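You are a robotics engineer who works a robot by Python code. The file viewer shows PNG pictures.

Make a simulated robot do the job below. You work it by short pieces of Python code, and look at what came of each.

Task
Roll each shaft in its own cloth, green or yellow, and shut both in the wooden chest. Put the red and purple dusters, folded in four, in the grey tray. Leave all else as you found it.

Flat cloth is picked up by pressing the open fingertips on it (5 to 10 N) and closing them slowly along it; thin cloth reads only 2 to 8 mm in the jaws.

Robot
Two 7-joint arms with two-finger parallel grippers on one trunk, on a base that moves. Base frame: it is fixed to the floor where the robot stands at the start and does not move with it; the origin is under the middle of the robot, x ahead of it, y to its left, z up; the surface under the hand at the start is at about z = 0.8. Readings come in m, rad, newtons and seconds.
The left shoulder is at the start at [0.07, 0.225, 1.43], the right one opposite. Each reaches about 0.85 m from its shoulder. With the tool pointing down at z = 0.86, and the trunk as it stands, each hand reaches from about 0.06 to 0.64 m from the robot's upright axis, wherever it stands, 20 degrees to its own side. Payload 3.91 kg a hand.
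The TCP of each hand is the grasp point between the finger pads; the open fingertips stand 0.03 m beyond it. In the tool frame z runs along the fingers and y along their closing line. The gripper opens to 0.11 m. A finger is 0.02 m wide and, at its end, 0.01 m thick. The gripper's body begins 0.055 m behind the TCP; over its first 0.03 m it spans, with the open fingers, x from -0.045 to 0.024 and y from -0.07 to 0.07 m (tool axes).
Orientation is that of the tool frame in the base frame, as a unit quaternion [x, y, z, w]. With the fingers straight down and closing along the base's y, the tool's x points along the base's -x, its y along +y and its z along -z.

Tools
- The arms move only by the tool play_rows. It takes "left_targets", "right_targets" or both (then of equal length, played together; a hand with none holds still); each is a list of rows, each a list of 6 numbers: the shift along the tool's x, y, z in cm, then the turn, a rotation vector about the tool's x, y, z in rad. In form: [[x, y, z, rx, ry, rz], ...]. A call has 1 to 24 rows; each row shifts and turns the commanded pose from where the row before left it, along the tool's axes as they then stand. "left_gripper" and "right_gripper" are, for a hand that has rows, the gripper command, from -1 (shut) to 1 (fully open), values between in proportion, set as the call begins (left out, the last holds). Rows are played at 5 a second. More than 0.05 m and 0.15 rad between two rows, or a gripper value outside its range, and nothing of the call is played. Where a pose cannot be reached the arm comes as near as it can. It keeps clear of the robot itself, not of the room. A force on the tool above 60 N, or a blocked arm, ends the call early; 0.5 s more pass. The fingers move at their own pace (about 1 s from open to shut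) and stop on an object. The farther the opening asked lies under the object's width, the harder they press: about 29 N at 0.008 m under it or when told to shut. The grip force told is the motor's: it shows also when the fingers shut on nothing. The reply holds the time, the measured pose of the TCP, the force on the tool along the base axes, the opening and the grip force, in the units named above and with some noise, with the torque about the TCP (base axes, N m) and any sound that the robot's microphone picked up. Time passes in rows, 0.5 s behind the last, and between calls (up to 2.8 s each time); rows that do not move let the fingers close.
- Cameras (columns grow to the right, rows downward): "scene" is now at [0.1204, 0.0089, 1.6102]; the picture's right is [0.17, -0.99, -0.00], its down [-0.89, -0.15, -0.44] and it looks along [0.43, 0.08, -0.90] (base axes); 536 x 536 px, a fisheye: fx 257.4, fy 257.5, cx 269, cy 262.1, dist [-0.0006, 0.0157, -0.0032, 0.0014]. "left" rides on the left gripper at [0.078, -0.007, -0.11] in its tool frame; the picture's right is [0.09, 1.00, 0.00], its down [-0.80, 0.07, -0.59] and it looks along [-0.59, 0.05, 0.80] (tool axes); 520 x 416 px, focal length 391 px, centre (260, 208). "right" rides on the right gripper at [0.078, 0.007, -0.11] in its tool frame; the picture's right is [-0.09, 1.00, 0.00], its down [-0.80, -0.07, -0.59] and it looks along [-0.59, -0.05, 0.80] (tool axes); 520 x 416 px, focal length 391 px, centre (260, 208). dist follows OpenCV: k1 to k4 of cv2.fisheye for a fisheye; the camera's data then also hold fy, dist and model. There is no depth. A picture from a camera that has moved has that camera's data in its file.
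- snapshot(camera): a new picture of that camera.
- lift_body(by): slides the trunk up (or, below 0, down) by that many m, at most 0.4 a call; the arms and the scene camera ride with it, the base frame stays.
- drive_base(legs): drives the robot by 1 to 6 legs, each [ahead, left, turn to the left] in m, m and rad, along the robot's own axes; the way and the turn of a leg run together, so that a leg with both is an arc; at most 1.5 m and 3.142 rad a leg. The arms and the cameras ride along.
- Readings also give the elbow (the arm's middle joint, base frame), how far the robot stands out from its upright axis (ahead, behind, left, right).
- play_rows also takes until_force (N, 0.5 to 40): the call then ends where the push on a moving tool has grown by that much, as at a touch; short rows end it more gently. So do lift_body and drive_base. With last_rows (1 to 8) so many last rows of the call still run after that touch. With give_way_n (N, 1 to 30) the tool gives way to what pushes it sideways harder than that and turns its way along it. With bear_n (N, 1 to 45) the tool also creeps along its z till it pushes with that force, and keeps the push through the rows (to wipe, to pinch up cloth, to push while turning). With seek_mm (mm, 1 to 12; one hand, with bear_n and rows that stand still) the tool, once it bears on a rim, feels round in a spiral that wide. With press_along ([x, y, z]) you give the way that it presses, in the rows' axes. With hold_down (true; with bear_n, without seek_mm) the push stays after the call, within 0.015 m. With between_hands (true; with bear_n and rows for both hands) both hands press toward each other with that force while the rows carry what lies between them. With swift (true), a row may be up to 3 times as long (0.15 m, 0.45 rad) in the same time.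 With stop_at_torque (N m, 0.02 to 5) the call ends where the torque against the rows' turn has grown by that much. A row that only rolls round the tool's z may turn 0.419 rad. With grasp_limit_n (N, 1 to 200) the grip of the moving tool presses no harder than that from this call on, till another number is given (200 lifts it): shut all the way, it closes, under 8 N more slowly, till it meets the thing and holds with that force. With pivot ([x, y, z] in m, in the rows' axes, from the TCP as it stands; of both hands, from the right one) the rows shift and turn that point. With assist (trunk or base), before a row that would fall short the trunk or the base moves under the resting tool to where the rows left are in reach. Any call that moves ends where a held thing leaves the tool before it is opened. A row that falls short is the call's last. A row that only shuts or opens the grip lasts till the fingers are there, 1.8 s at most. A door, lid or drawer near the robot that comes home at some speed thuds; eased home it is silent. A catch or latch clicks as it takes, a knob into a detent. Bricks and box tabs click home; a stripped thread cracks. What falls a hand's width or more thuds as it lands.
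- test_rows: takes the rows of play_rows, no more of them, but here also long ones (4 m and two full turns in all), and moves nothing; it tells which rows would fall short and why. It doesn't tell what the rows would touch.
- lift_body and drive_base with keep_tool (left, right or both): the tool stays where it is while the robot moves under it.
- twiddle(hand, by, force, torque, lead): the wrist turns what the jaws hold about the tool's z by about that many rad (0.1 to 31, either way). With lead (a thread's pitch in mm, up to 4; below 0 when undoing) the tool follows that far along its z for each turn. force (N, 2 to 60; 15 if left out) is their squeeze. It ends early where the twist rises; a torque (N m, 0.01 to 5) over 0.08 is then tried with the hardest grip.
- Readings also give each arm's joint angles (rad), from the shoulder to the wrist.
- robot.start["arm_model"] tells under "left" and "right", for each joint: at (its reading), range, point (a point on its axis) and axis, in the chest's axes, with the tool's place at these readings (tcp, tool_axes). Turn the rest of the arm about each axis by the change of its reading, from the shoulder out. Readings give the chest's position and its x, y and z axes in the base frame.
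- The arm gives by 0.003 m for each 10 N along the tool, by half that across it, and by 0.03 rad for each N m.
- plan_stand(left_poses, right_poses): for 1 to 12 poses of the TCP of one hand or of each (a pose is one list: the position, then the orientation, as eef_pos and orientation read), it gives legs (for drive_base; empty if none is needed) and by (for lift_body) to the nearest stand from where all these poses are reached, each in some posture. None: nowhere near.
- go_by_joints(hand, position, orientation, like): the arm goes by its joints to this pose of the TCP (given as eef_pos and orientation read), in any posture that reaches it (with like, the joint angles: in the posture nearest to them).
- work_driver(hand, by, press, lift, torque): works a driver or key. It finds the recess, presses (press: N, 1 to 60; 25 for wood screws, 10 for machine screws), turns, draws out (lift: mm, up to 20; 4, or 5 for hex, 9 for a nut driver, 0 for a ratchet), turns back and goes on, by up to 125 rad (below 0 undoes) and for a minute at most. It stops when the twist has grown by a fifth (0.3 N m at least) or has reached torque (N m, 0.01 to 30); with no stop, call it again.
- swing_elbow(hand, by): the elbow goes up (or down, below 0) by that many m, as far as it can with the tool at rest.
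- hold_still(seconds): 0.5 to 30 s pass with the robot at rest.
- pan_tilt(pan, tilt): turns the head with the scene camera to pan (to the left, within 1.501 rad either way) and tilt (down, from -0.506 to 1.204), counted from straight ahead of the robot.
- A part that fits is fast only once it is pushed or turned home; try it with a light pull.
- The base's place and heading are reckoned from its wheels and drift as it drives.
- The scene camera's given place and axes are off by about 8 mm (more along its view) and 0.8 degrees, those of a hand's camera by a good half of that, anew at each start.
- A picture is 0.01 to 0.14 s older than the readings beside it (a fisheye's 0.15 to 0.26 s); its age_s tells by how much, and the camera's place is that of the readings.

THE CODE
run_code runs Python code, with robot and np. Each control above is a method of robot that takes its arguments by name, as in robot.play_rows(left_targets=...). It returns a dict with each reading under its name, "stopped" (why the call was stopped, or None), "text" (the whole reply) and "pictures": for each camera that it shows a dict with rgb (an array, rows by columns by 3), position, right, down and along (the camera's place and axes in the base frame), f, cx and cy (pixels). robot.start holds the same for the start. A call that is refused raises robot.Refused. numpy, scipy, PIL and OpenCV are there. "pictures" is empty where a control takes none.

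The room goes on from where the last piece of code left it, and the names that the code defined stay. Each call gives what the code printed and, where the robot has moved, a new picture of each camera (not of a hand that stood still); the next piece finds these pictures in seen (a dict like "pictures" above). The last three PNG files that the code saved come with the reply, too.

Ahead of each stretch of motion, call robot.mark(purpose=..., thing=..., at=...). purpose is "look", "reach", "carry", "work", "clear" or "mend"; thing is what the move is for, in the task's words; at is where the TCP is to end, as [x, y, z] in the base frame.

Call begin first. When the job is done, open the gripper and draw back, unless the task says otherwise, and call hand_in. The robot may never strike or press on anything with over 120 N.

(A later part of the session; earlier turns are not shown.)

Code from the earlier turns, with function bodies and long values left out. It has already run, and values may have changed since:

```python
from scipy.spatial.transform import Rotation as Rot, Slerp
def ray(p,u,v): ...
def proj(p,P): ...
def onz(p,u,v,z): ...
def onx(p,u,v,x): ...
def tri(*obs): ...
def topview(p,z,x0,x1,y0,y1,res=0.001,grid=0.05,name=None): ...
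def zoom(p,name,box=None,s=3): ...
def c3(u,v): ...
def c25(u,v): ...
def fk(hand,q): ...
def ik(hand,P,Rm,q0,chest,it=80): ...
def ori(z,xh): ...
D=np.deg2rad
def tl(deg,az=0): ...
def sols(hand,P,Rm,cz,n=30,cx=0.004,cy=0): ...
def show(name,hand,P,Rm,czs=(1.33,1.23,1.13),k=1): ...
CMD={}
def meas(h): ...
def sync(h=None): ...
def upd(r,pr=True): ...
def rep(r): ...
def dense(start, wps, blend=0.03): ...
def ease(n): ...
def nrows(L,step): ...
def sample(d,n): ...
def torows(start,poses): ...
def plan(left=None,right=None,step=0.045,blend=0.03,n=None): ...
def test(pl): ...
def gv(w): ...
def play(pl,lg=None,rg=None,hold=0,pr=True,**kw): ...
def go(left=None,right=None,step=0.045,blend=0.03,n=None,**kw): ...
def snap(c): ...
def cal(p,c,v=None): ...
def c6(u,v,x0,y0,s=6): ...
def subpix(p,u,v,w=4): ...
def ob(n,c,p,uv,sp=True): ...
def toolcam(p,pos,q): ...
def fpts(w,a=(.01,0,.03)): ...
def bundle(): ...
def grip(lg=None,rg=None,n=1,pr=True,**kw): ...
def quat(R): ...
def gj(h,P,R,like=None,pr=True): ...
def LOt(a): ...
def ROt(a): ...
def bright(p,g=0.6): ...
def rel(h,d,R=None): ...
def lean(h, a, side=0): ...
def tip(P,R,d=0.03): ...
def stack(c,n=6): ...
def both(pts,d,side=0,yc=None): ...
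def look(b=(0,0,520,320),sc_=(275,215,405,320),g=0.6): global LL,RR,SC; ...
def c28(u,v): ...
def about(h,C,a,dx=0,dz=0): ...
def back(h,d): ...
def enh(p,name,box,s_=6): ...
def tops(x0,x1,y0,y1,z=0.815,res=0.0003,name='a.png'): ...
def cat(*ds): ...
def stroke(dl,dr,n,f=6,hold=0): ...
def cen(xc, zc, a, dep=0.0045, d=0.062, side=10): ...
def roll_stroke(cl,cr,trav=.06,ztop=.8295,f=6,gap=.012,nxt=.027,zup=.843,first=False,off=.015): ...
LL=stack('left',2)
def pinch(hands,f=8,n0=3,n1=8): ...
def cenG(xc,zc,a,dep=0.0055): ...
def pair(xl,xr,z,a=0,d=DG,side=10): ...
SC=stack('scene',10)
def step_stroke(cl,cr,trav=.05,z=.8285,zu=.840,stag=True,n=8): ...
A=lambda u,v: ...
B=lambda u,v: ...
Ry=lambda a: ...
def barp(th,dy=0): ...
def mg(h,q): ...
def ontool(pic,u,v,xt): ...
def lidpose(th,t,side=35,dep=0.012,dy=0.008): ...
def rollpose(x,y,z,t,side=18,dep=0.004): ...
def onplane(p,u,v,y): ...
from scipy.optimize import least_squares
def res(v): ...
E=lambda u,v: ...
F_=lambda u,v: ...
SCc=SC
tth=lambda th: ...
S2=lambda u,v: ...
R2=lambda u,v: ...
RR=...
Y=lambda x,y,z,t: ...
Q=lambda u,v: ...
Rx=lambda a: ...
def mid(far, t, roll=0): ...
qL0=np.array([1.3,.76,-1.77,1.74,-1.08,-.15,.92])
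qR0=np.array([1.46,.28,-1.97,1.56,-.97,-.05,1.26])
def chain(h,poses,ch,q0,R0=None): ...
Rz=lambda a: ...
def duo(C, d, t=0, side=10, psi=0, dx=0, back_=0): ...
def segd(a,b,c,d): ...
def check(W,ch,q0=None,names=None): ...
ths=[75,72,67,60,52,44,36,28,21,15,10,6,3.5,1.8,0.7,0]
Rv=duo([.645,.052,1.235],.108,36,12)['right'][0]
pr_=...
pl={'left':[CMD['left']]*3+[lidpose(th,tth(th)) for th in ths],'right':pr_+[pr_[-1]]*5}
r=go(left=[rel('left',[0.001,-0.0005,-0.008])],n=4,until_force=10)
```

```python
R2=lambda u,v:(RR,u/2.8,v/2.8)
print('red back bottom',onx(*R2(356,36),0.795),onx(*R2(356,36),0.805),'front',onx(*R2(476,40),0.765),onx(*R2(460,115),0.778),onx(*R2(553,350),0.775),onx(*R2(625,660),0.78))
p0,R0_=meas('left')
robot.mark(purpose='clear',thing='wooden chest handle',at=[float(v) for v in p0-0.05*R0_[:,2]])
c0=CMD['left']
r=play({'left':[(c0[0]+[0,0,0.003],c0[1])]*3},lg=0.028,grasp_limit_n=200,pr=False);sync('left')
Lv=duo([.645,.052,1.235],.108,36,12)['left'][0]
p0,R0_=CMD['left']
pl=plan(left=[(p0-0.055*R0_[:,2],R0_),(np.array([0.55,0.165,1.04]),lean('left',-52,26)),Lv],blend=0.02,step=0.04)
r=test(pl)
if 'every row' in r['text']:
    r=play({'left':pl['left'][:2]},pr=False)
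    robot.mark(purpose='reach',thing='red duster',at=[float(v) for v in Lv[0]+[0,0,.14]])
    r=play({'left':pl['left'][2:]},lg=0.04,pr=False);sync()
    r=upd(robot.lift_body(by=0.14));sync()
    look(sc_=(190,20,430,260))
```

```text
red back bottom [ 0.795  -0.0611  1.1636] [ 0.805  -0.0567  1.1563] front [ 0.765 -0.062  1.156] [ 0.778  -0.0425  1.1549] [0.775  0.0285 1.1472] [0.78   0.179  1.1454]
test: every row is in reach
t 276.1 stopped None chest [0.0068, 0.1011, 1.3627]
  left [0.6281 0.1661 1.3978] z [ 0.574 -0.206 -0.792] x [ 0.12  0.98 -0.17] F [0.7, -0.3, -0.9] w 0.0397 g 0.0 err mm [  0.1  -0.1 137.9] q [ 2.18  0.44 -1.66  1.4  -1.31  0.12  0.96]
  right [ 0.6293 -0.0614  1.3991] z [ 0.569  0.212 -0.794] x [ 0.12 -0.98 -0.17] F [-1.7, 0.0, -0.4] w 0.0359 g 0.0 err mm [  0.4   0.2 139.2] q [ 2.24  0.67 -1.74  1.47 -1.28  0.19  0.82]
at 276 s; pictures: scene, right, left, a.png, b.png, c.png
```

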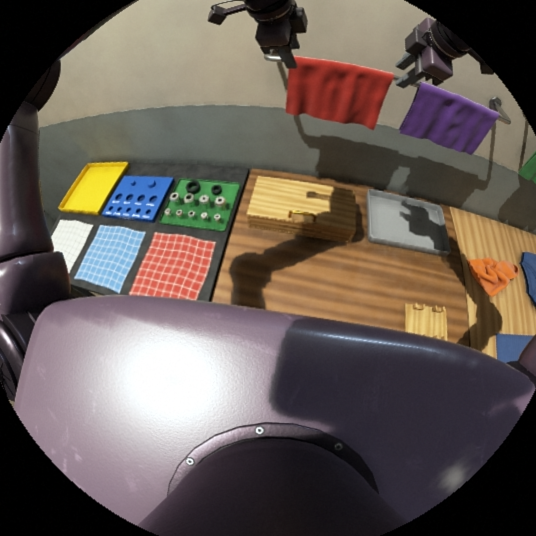

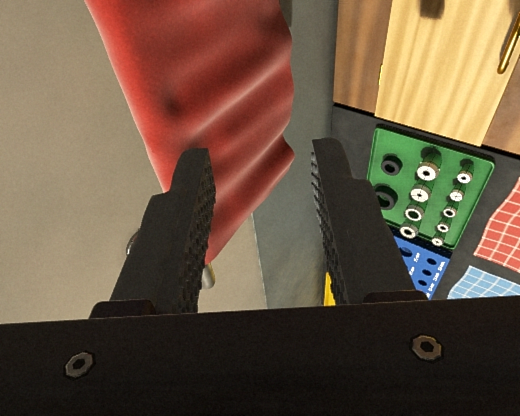

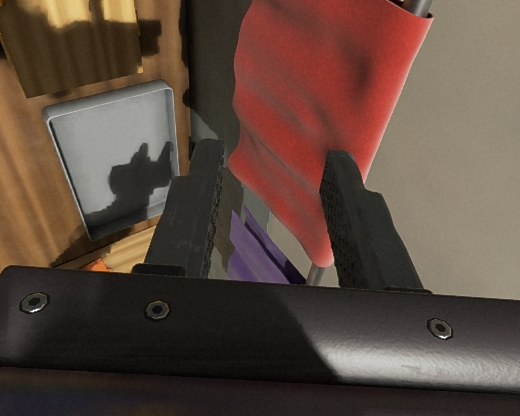

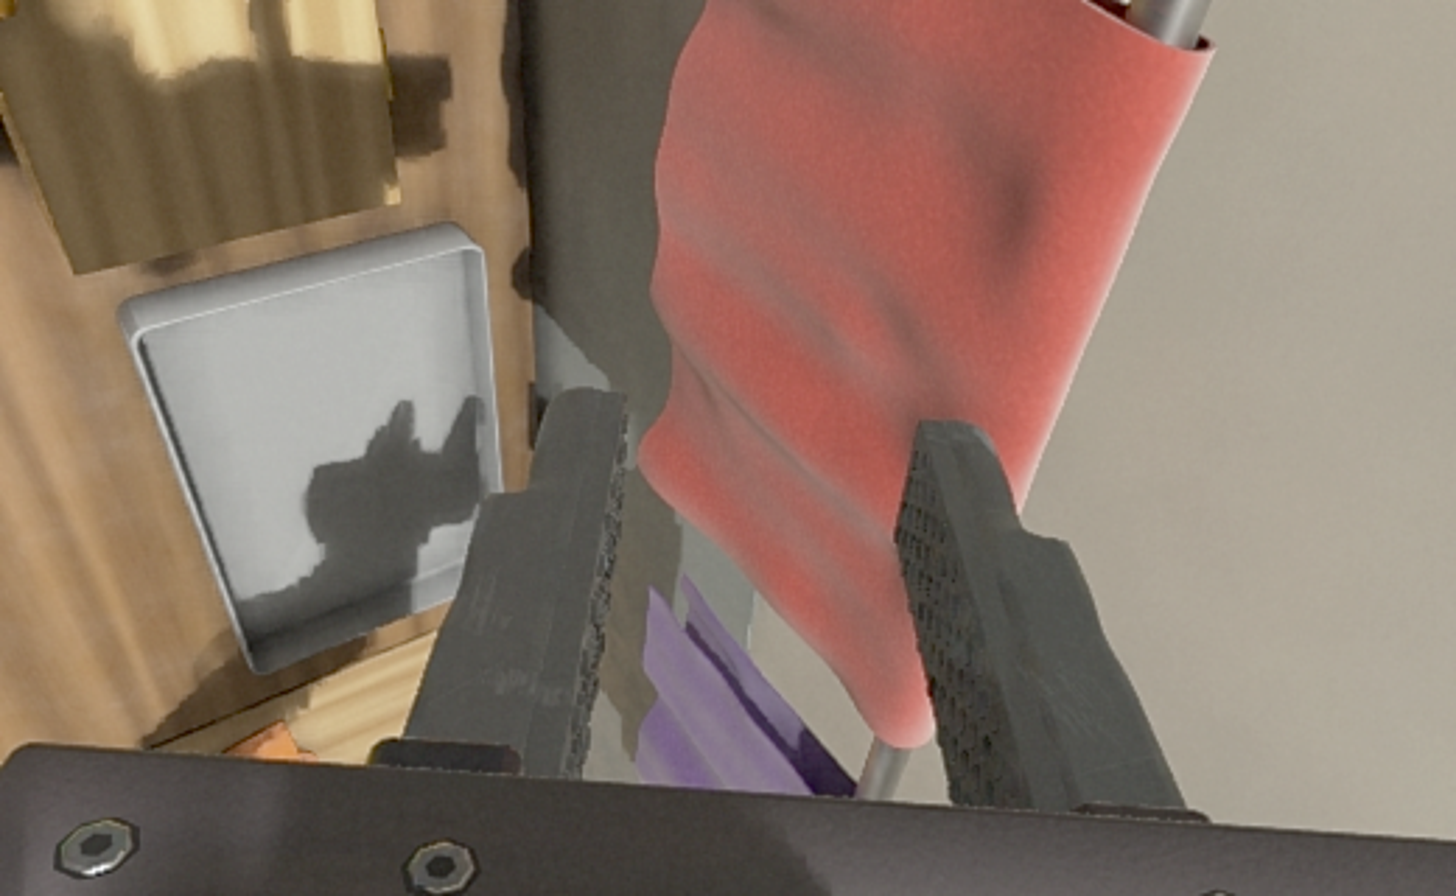

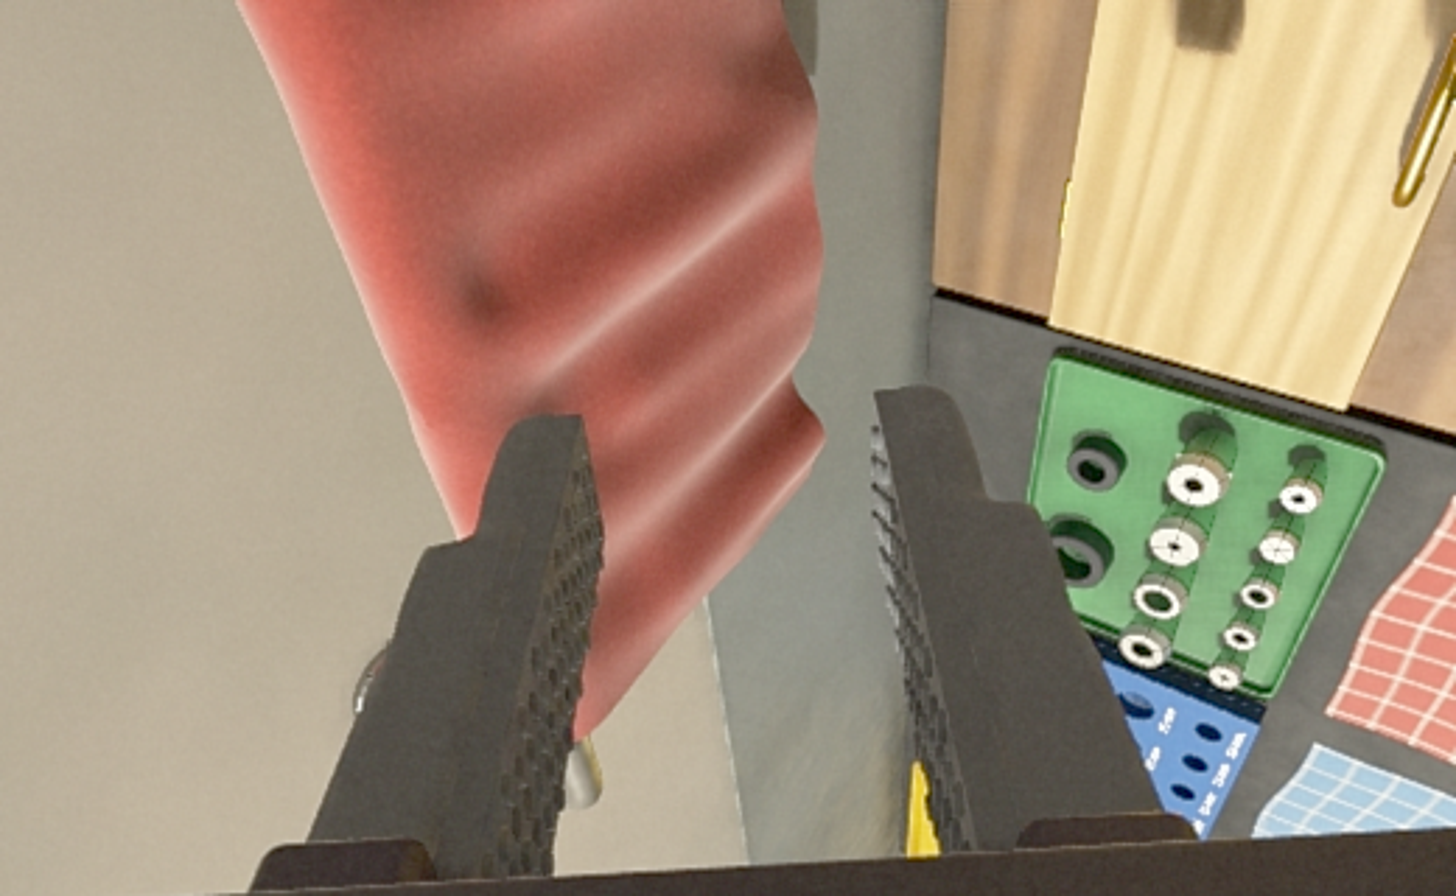

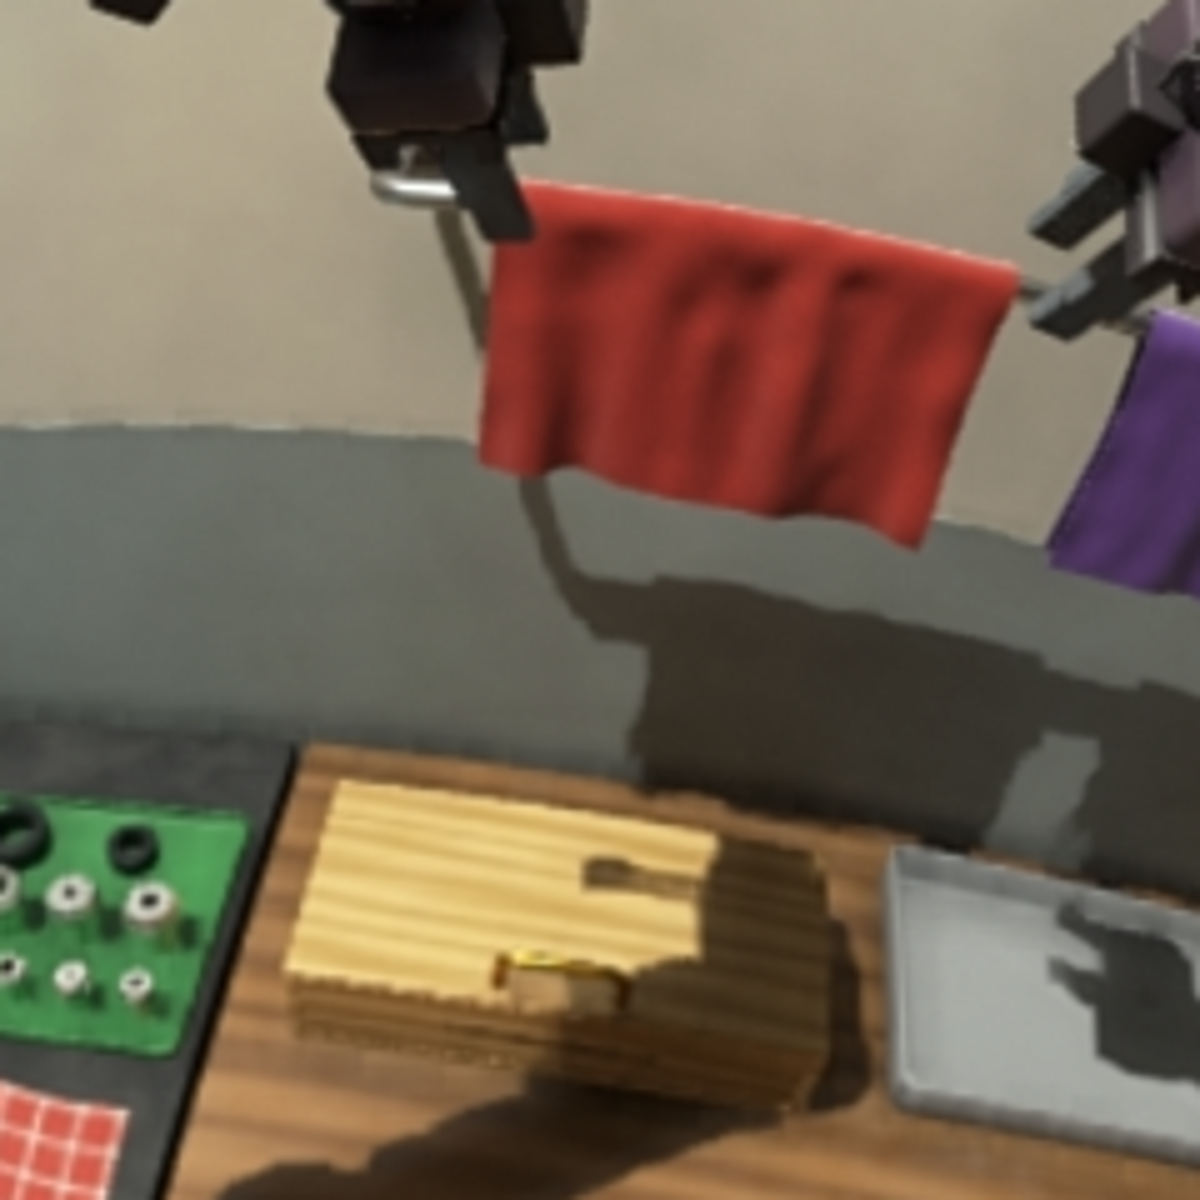

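```python
L2=lambda u,v:(LL,u/2.8,v/2.8);R2=lambda u,v:(RR,u/2.8,v/2.8)
E=lambda u,v:(SCc,255+u/5-.5,v/5-.5)
robs=[L2(1172,12),L2(885,770),R2(584,765),E(764,136),E(912,182),E(130,32),F_(473,253),F_(608,279)]
obs=robs;s=least_squares(res,[.792,1.311]);print(s.x,s.fun.round(4))
RX,RZ=s.x
o,d=ray(*L2(1142,8));o2,d2=ray(*L2(1203,18));print('rail dia',np.arccos(d@d2)*np.linalg.norm(onx(*L2(1172,12),RX)-o))
print('left end',onx(*L2(1175,48),RX-.008),'right end',onx(*L2(897,745),RX-.006))
RAIL=lambda yc,b,d=.108,t=36:duo([RX,yc,RZ],d,t,12,back_=b)
W=RAIL(.052,.04)
pl=plan(**W,step=0.03)
W2=cat(RAIL(.052,.04),RAIL(.052,-.009),RAIL(.052,.03),duo([.73,.052,1.42],.108,36,12),duo([.64,.052,1.46],.108,40,12))
r=test(plan(**W2,blend=0.001,n=24))
```

```text
[0.7997 1.3095] [-0.0029 -0.0019  0.0021  0.     -0.0017  0.0005  0.0027  0.0012]
rail dia 0.013270656226484791
left end [0.7917 0.1761 1.322 ] right end [ 0.7937 -0.105   1.3168]
test: every row is in reach
at 276 s; pictures: scene
```

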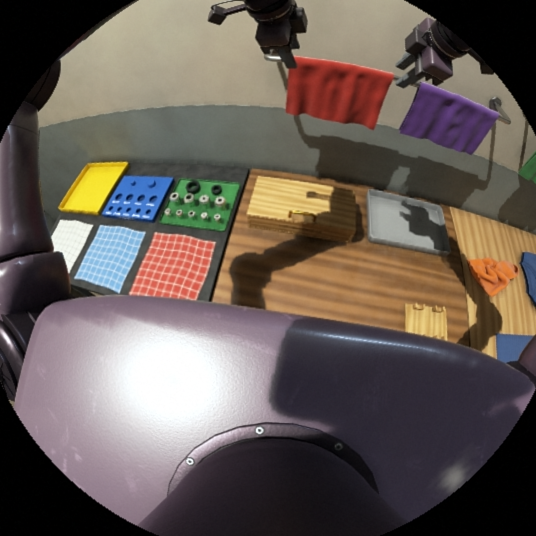

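```python
RX=0.798
W=RAIL(.051,.04)
robot.mark(purpose='reach',thing='red duster',at=[float(v) for v in W['left'][0][0]])
r=go(**W,step=0.03,lg=0.04,rg=0.04)
LLb,RRb=LL,RR
look(sc_=None)
```

```text
t 279.0 stopped None chest [0.0079, 0.1013, 1.3627]
  left [0.7568 0.1733 1.3656] z [ 0.573 -0.209 -0.793] x [ 0.12  0.98 -0.17] F [3.8, 1.2, -1.2] w 0.0397 g 0.1 err mm [-1.  -0.3  0.7] q [ 2.05  0.1  -1.88  0.66 -1.12  0.33  0.64]
  right [ 0.7587 -0.0719  1.3645] z [ 0.573  0.203 -0.794] x [ 0.12 -0.98 -0.16] F [-2.1, -2.3, -0.5] w 0.0399 g 0.1 err mm [ 0.9 -0.3 -0.4] q [ 2.06  0.32 -1.87  0.76 -1.13  0.34  0.51]
  >> left joints allow a turn about the tool's z of: [4.189, -2.793] | right joints allow a turn about the tool's z of: [2.967, -4.014]
at 279 s; pictures: scene, right, left, a.png, b.png
```

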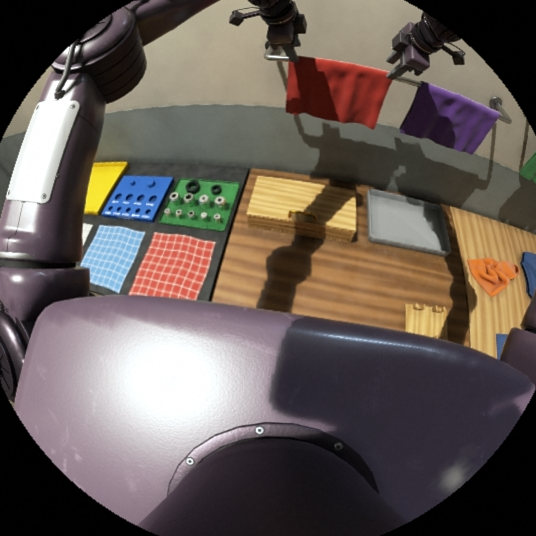

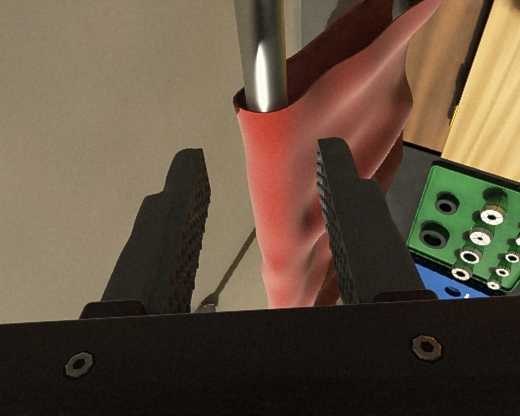

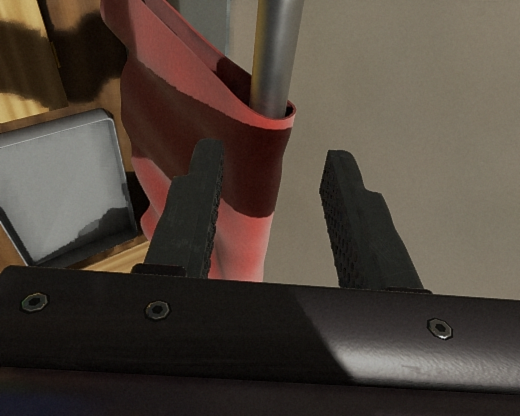

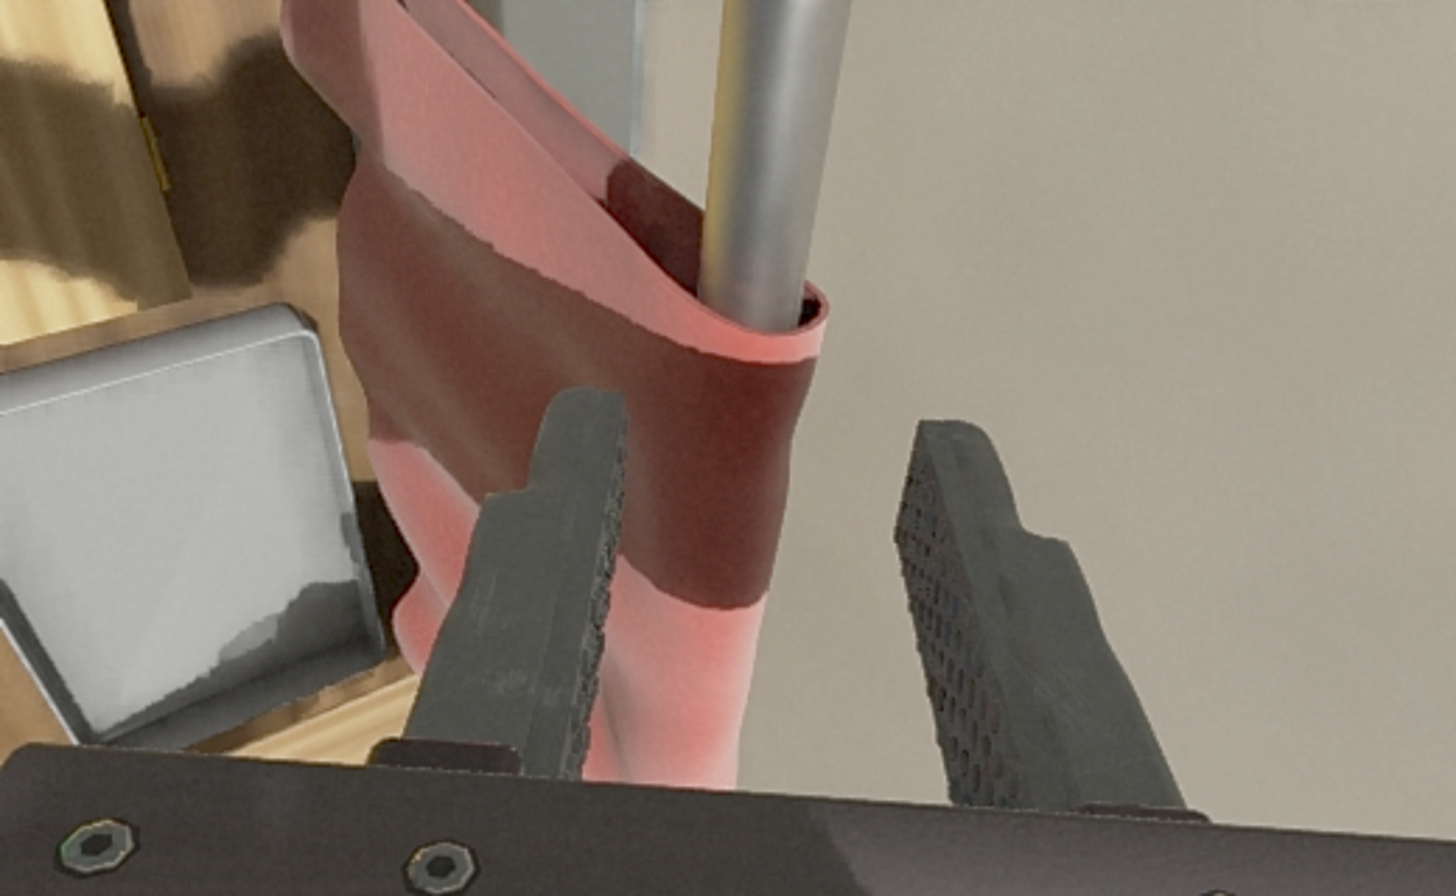

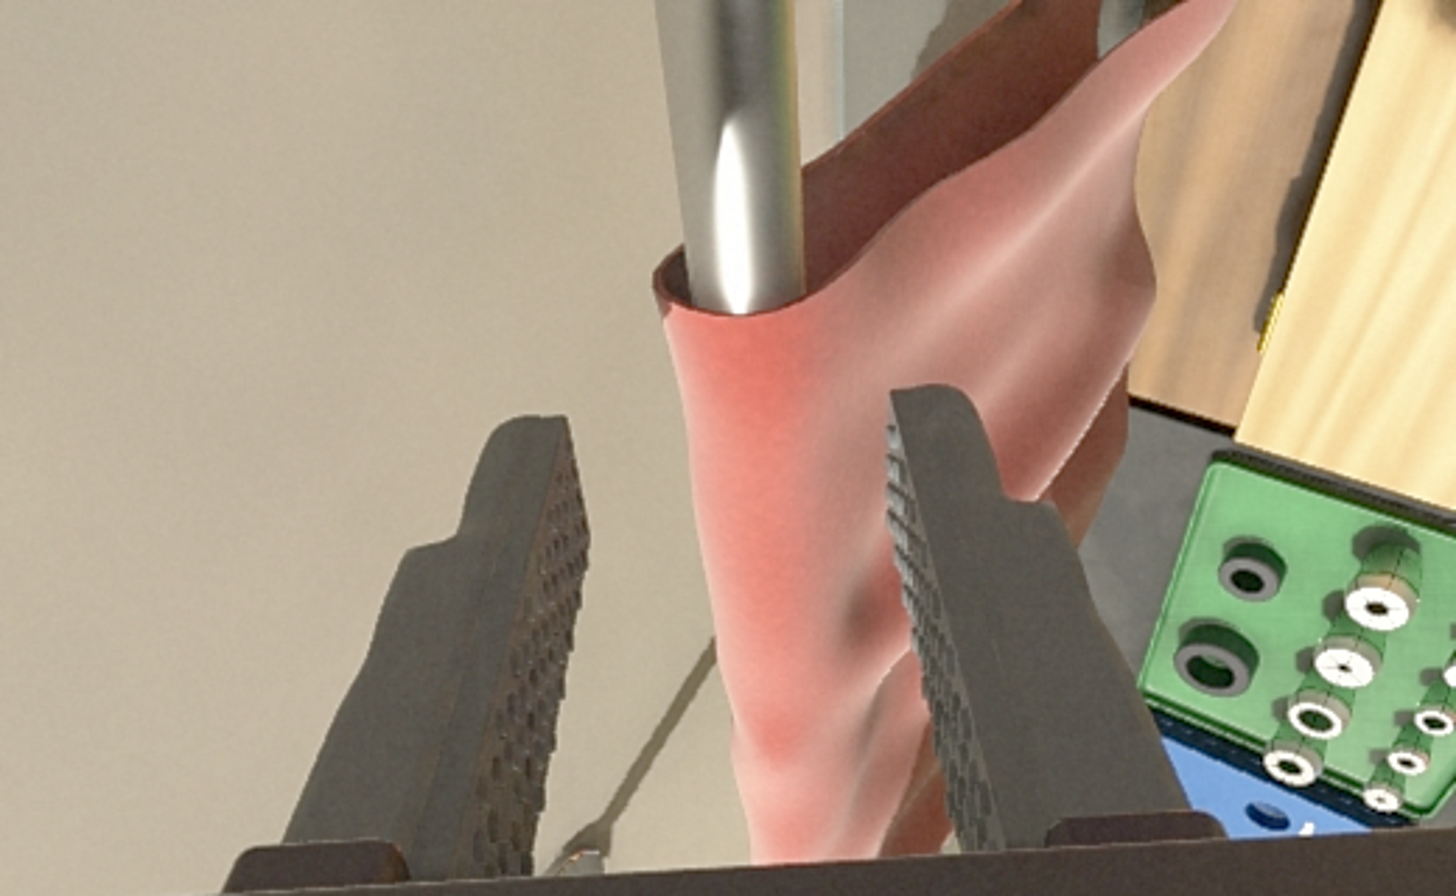

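```python
L2=lambda u,v:(LL,u/2.8,v/2.8);R2=lambda u,v:(RR,u/2.8,v/2.8)
Lb=lambda u,v:(LLb,u/2.8,v/2.8);Rb=lambda u,v:(RRb,u/2.8,v/2.8)
for nm,o_ in(('left',[L2(787,0),L2(752,280),Lb(1172,12),Lb(885,770)]),('right',[R2(726,0),R2(746,280),Rb(584,765)]),('all',[L2(787,0),L2(752,280),R2(726,0),R2(746,280)]+robs)):
    obs=o_;s=least_squares(res,[.798,1.31]);print(nm,s.x,s.fun.round(4))
for c_,a,b in((L2,(700,280),(804,280)),(R2,(688,280),(805,280))):
    o,d=ray(*c_(*a));o2,d2=ray(*c_(*b));X_=onx(*c_((a[0]+b[0])/2,280),.798);print('dia',np.arccos(d@d2)*np.linalg.norm(X_-o),X_)
print('edges',onx(*L2(775,334),.798-.005),onx(*R2(740,314),.798-.005))
```

```text
left [0.7831 1.323 ] [ 0.     -0.     -0.0005  0.0005]
right [0.7919 1.3123] [ 0.0001 -0.0001  0.    ]
all [0.7939 1.3113] [ 0.0009  0.0008  0.0011  0.0009 -0.0045 -0.0035  0.0003  0.0011 -0.0007  0.0015  0.002   0.0005]
dia 0.017711833435904222 [0.798  0.1695 1.305 ]
dia 0.018662731888835608 [ 0.798  -0.0675  1.3041]
edges [0.793  0.1688 1.3187] [ 0.793  -0.0683  1.3132]
at 279 s; pictures: none, as the robot has not moved
```

```python
print('left edge apex',tri(Lb(1214,45),L2(828,308)))
print('left edge front',tri(Lb(1160,42),L2(735,322),Rb(585,740)))
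print('right edge',tri(Lb(897,747),R2(770,312)))
S3=lambda u,v:(SC,190+u/5-.5,20+v/5-.5)
print('right edge apex w scene',tri(R2(655,283),E(766,118),F_(473,235)),'left',tri(L2(828,308),E(188,14),Lb(1214,45)))
zoom(bright(LLb,.7),'a.png',(370,0,470,60),12);zoom(bright(RRb,.7),'b.png',(170,230,270,310),12);zoom(bright(LLb,.7),'c.png',(280,230,380,310),12)
```

```text
left edge apex (array([0.7941, 0.1793, 1.3289]), [0.0003, 0.0003])
left edge front (array([0.7757, 0.1816, 1.3254]), [0.0023, 0.0026, 0.0049])
right edge (array([ 0.7783, -0.0814,  1.3267]), [0.0003, 0.0003])
right edge apex w scene (array([ 0.7988, -0.0795,  1.3201]), [0.0042, 0.0021, 0.0022]) left (array([0.7971, 0.1789, 1.3241]), [0.0025, 0.0054, 0.0031])
at 279 s; pictures: a.png, b.png, c.png
```

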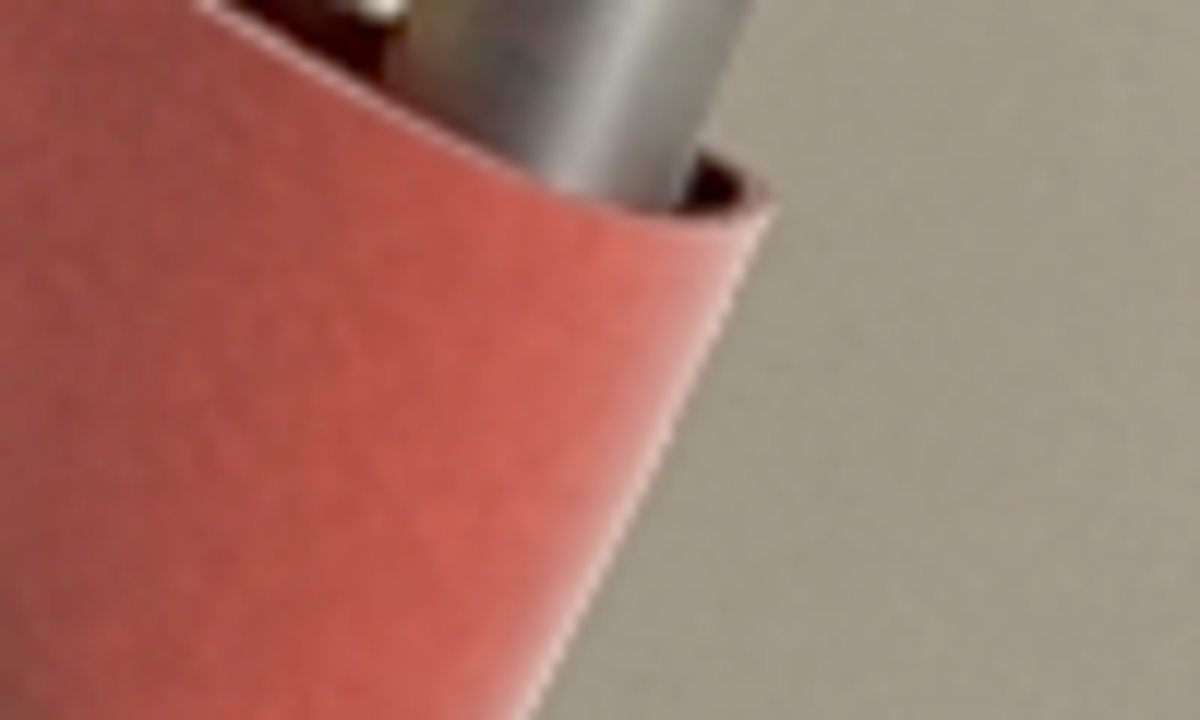

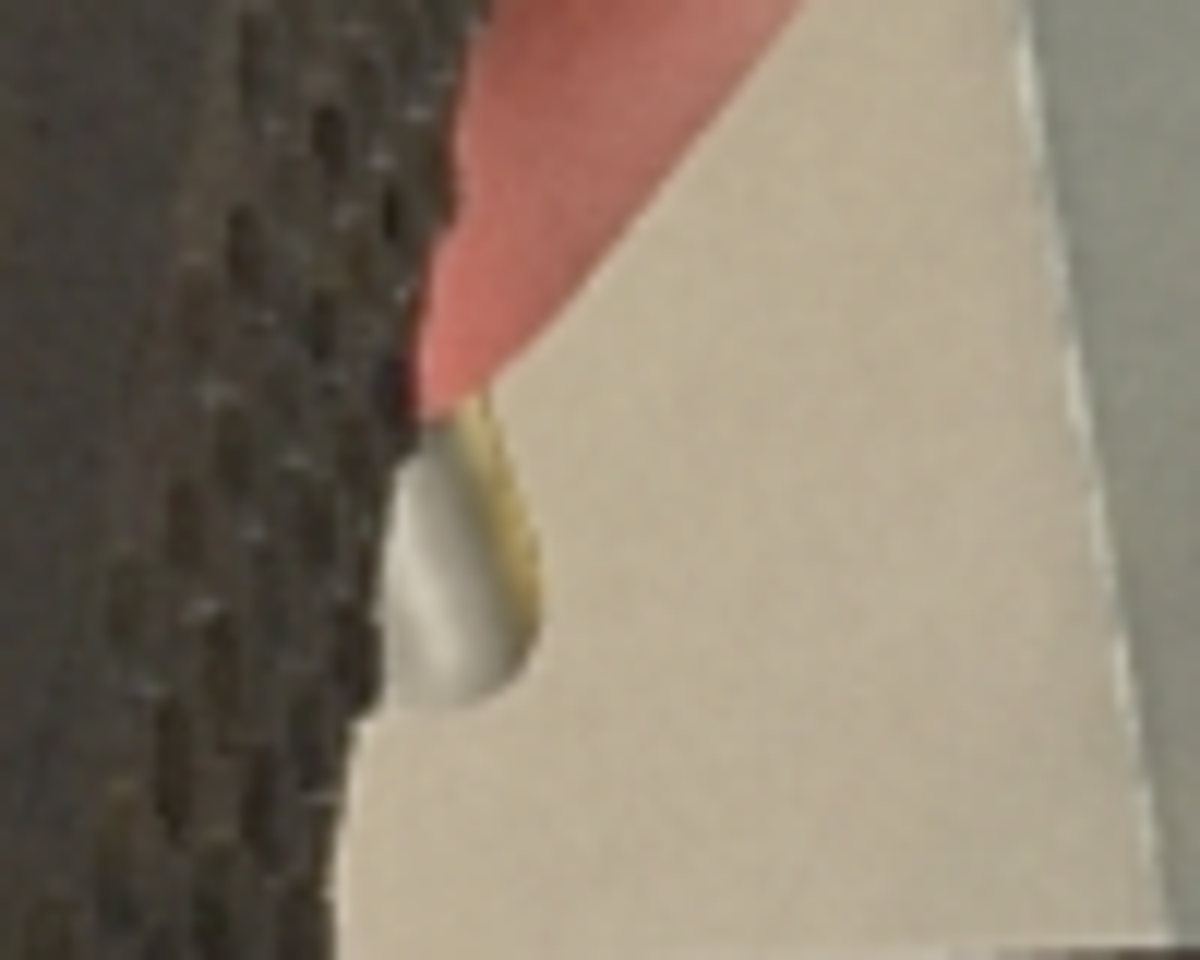

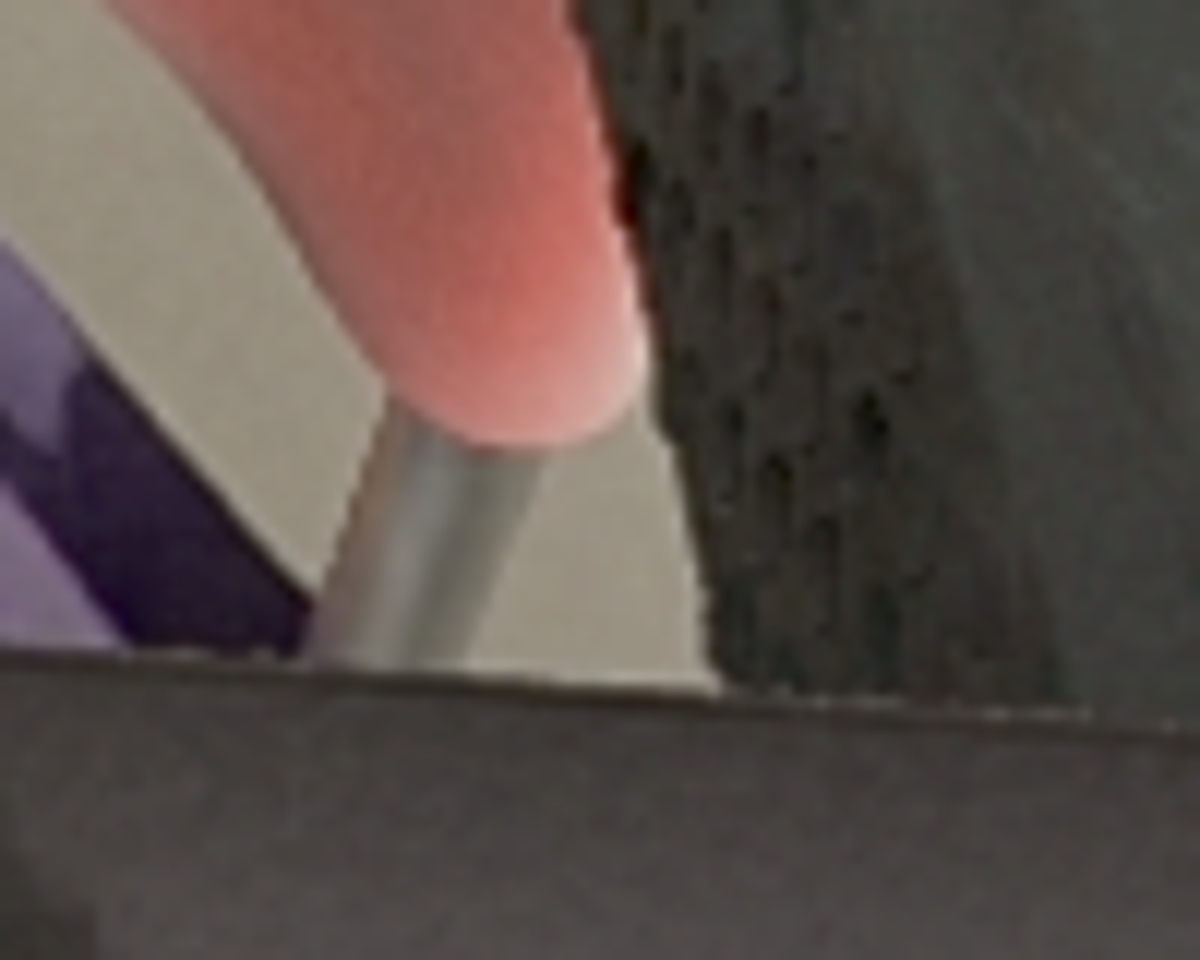

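```python
RX,RZ=0.786,1.320
W=RAIL(.0495,-.008)
robot.mark(purpose='reach',thing='red duster',at=[float(v) for v in W['left'][0][0]])
r=go(**W,n=4)
if not r['stopped']:
    r=grip(lg=0.0,rg=0.0,grasp_limit_n=6)
look(sc_=None)
```

```text
t 280.9 stopped None chest [0.0083, 0.1012, 1.3627]
  left [0.7732 0.162  1.3385] z [ 0.573 -0.209 -0.793] x [ 0.12  0.98 -0.17] F [-0.8, -0.1, -1.1] w 0.0397 g 0.0 err mm [-0.2 -0.1  1.1] q [ 1.99  0.02 -1.92  0.54 -1.08  0.35  0.63]
  right [ 0.7741 -0.0643  1.3375] z [ 0.573  0.203 -0.794] x [ 0.12 -0.98 -0.16] F [-1.9, -3.1, -1.2] w 0.0399 g 0.0 err mm [ 0.7 -1.2  0.1] q [ 2.    0.27 -1.88  0.69 -1.08  0.33  0.5 ]
  >> left joints allow a turn about the tool's z of: [4.189, -2.967] | right joints allow a turn about the tool's z of: [2.967, -4.014]
t 283.0 stopped None chest [0.0079, 0.1008, 1.3627]
  left [0.7722 0.1624 1.3388] z [ 0.577 -0.212 -0.789] x [ 0.13  0.98 -0.17] F [-0.3, 0.0, -0.7] w 0.0191 g 3.6 err mm [-1.2  0.3  1.4] q [ 1.99  0.04 -1.9   0.56 -1.08  0.34  0.63]
  right [ 0.7737 -0.0644  1.3379] z [ 0.575  0.209 -0.791] x [ 0.12 -0.98 -0.17] F [1.5, -1.7, -1.5] w 0.0188 g 7.8 err mm [ 0.3 -1.3  0.5] q [ 2.    0.28 -1.88  0.7  -1.08  0.33  0.5 ]
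  >> left joints allow a turn about the tool's z of: [4.189, -2.967] | right joints allow a turn about the tool's z of: [2.967, -4.014]
at 284 s; pictures: scene, right, left, a.png, b.png
```

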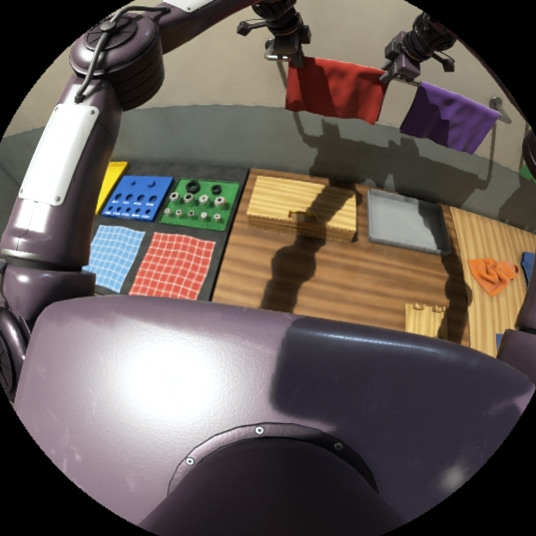

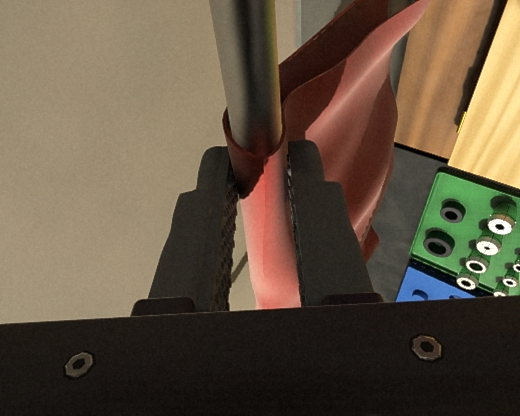

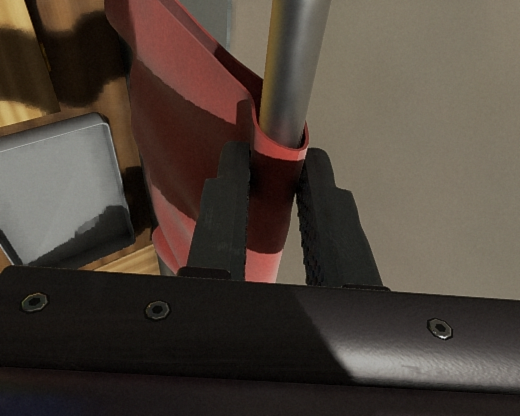

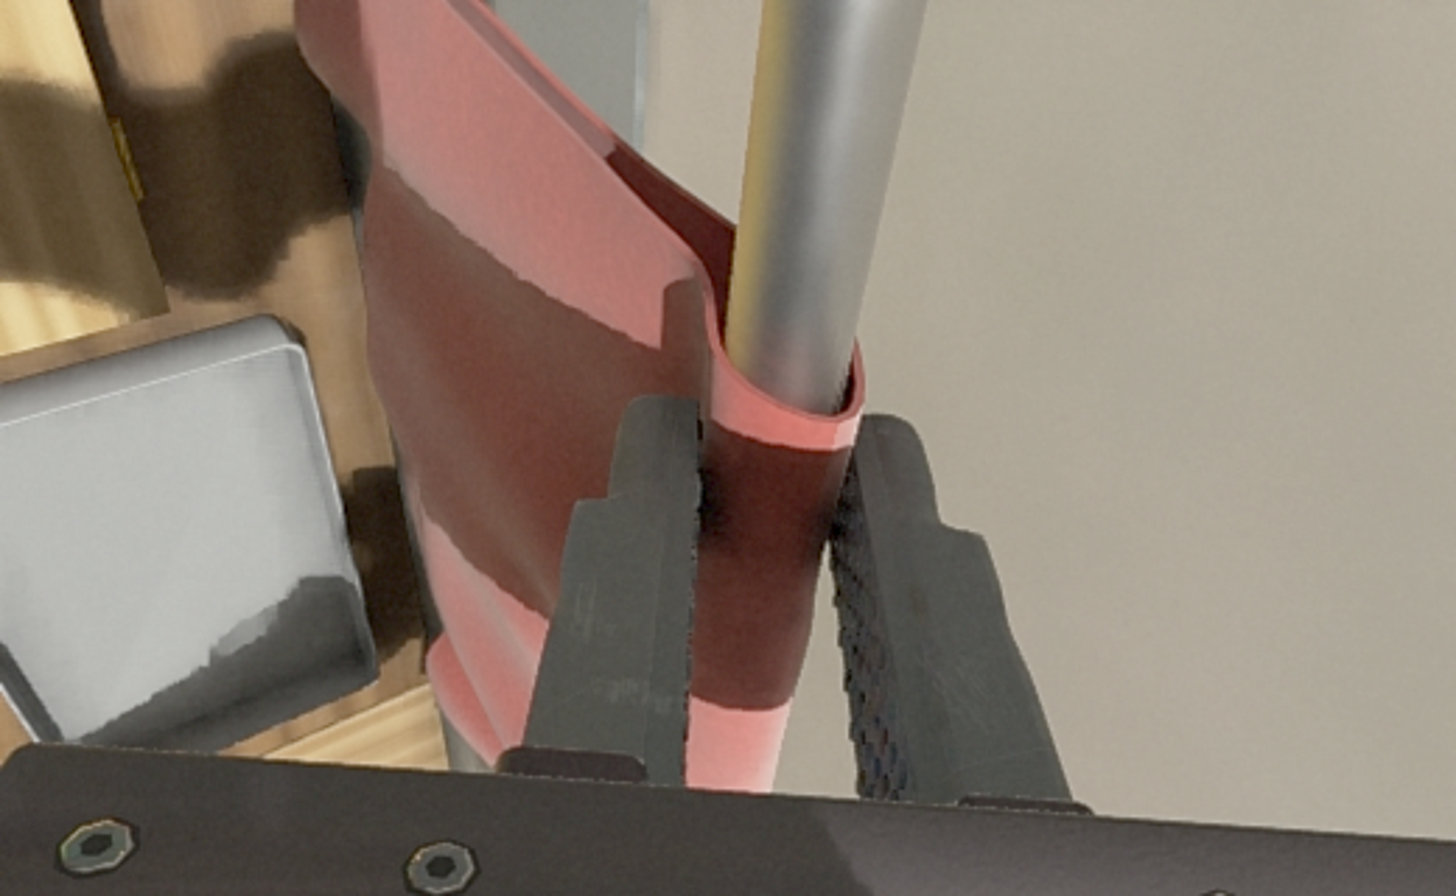

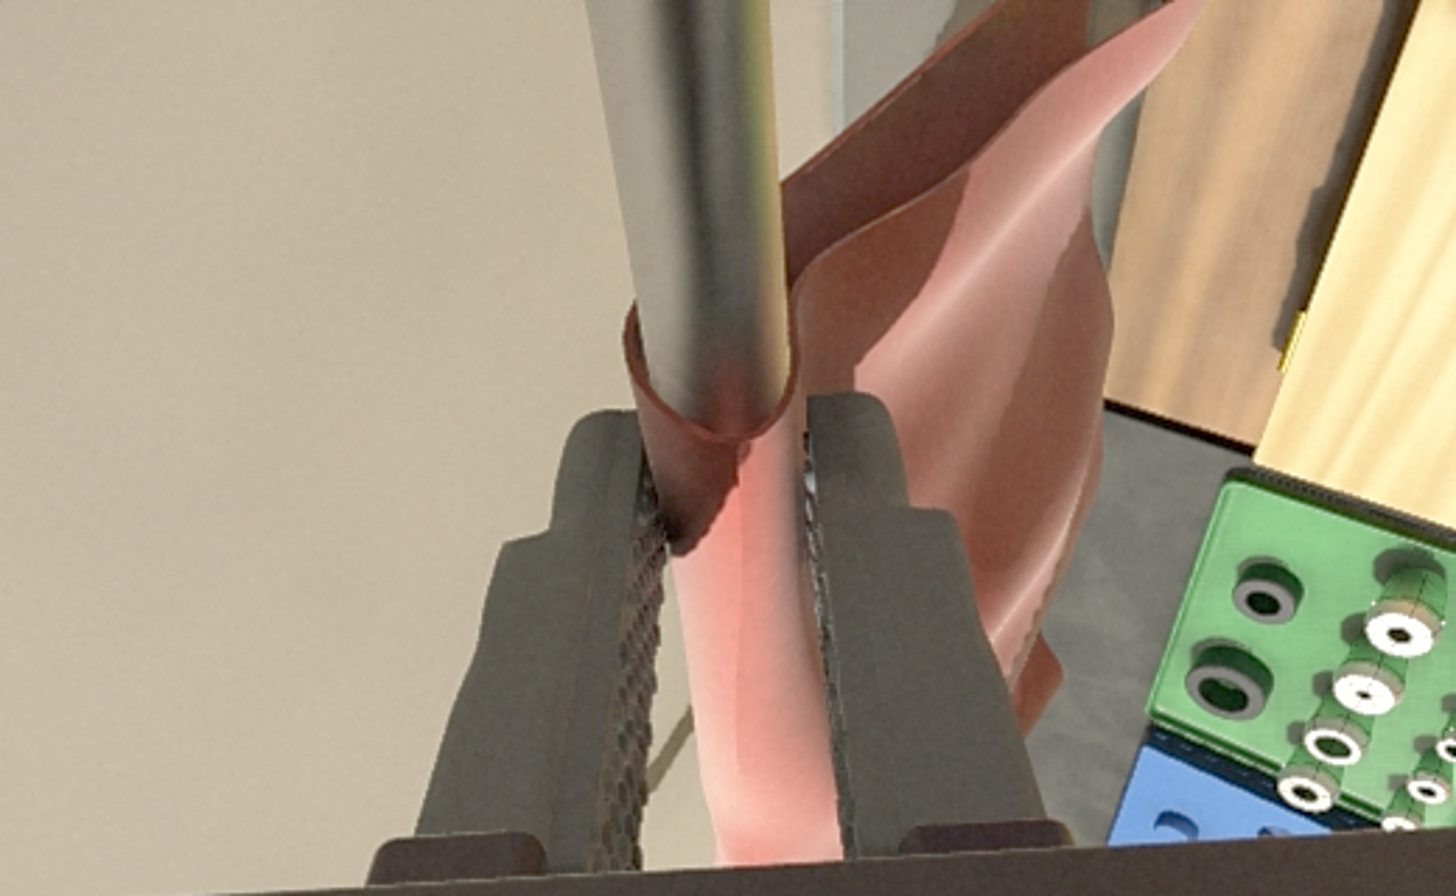

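```python
def OFFR(yc,s,t=36,d=.108): return duo([RX-s*np.sin(D(t)),yc,RZ+s*np.cos(D(t))],d,t,12)
W=cat(*[OFFR(.0495,s) for s in(-.005,-.002,.001,.003,.005,.007,.0085,.010,.0115,.013,.013,.013)])
robot.mark(purpose='work',thing='red duster',at=[float(v) for v in W['left'][-1][0]])
r=play(W)
look(sc_=None)
```

```text
t 286.3 stopped stopped in row 11 (left hand): the held thing left the tool; the commanded pose is now the measured one chest [0.0067, 0.101, 1.3627]
  left [0.759  0.1643 1.3548] z [ 0.572 -0.21  -0.793] x [ 0.13  0.98 -0.17] F [0.3, -0.6, -3.2] w 0.0 g 19.9 err mm [-2.1  0.6  0.5] q [ 2.03  0.07 -1.88  0.64 -1.11  0.32  0.64]
  right [ 0.7569 -0.0654  1.3544] z [ 0.571  0.211 -0.793] x [ 0.13 -0.98 -0.17] F [-6.1, -2.9, 0.0] w 0.0033 g 10.6 err mm [-4.2 -0.7  0.1] q [ 2.04  0.33 -1.85  0.79 -1.12  0.3   0.52]
  >> left joints allow a turn about the tool's z of: [4.189, -2.793] | right joints allow a turn about the tool's z of: [2.967, -4.014] | stopped in row 11 (left hand): the held thing left the tool; the commanded pose is now the measured one
at 287 s; pictures: scene, right, left, a.png, b.png
```

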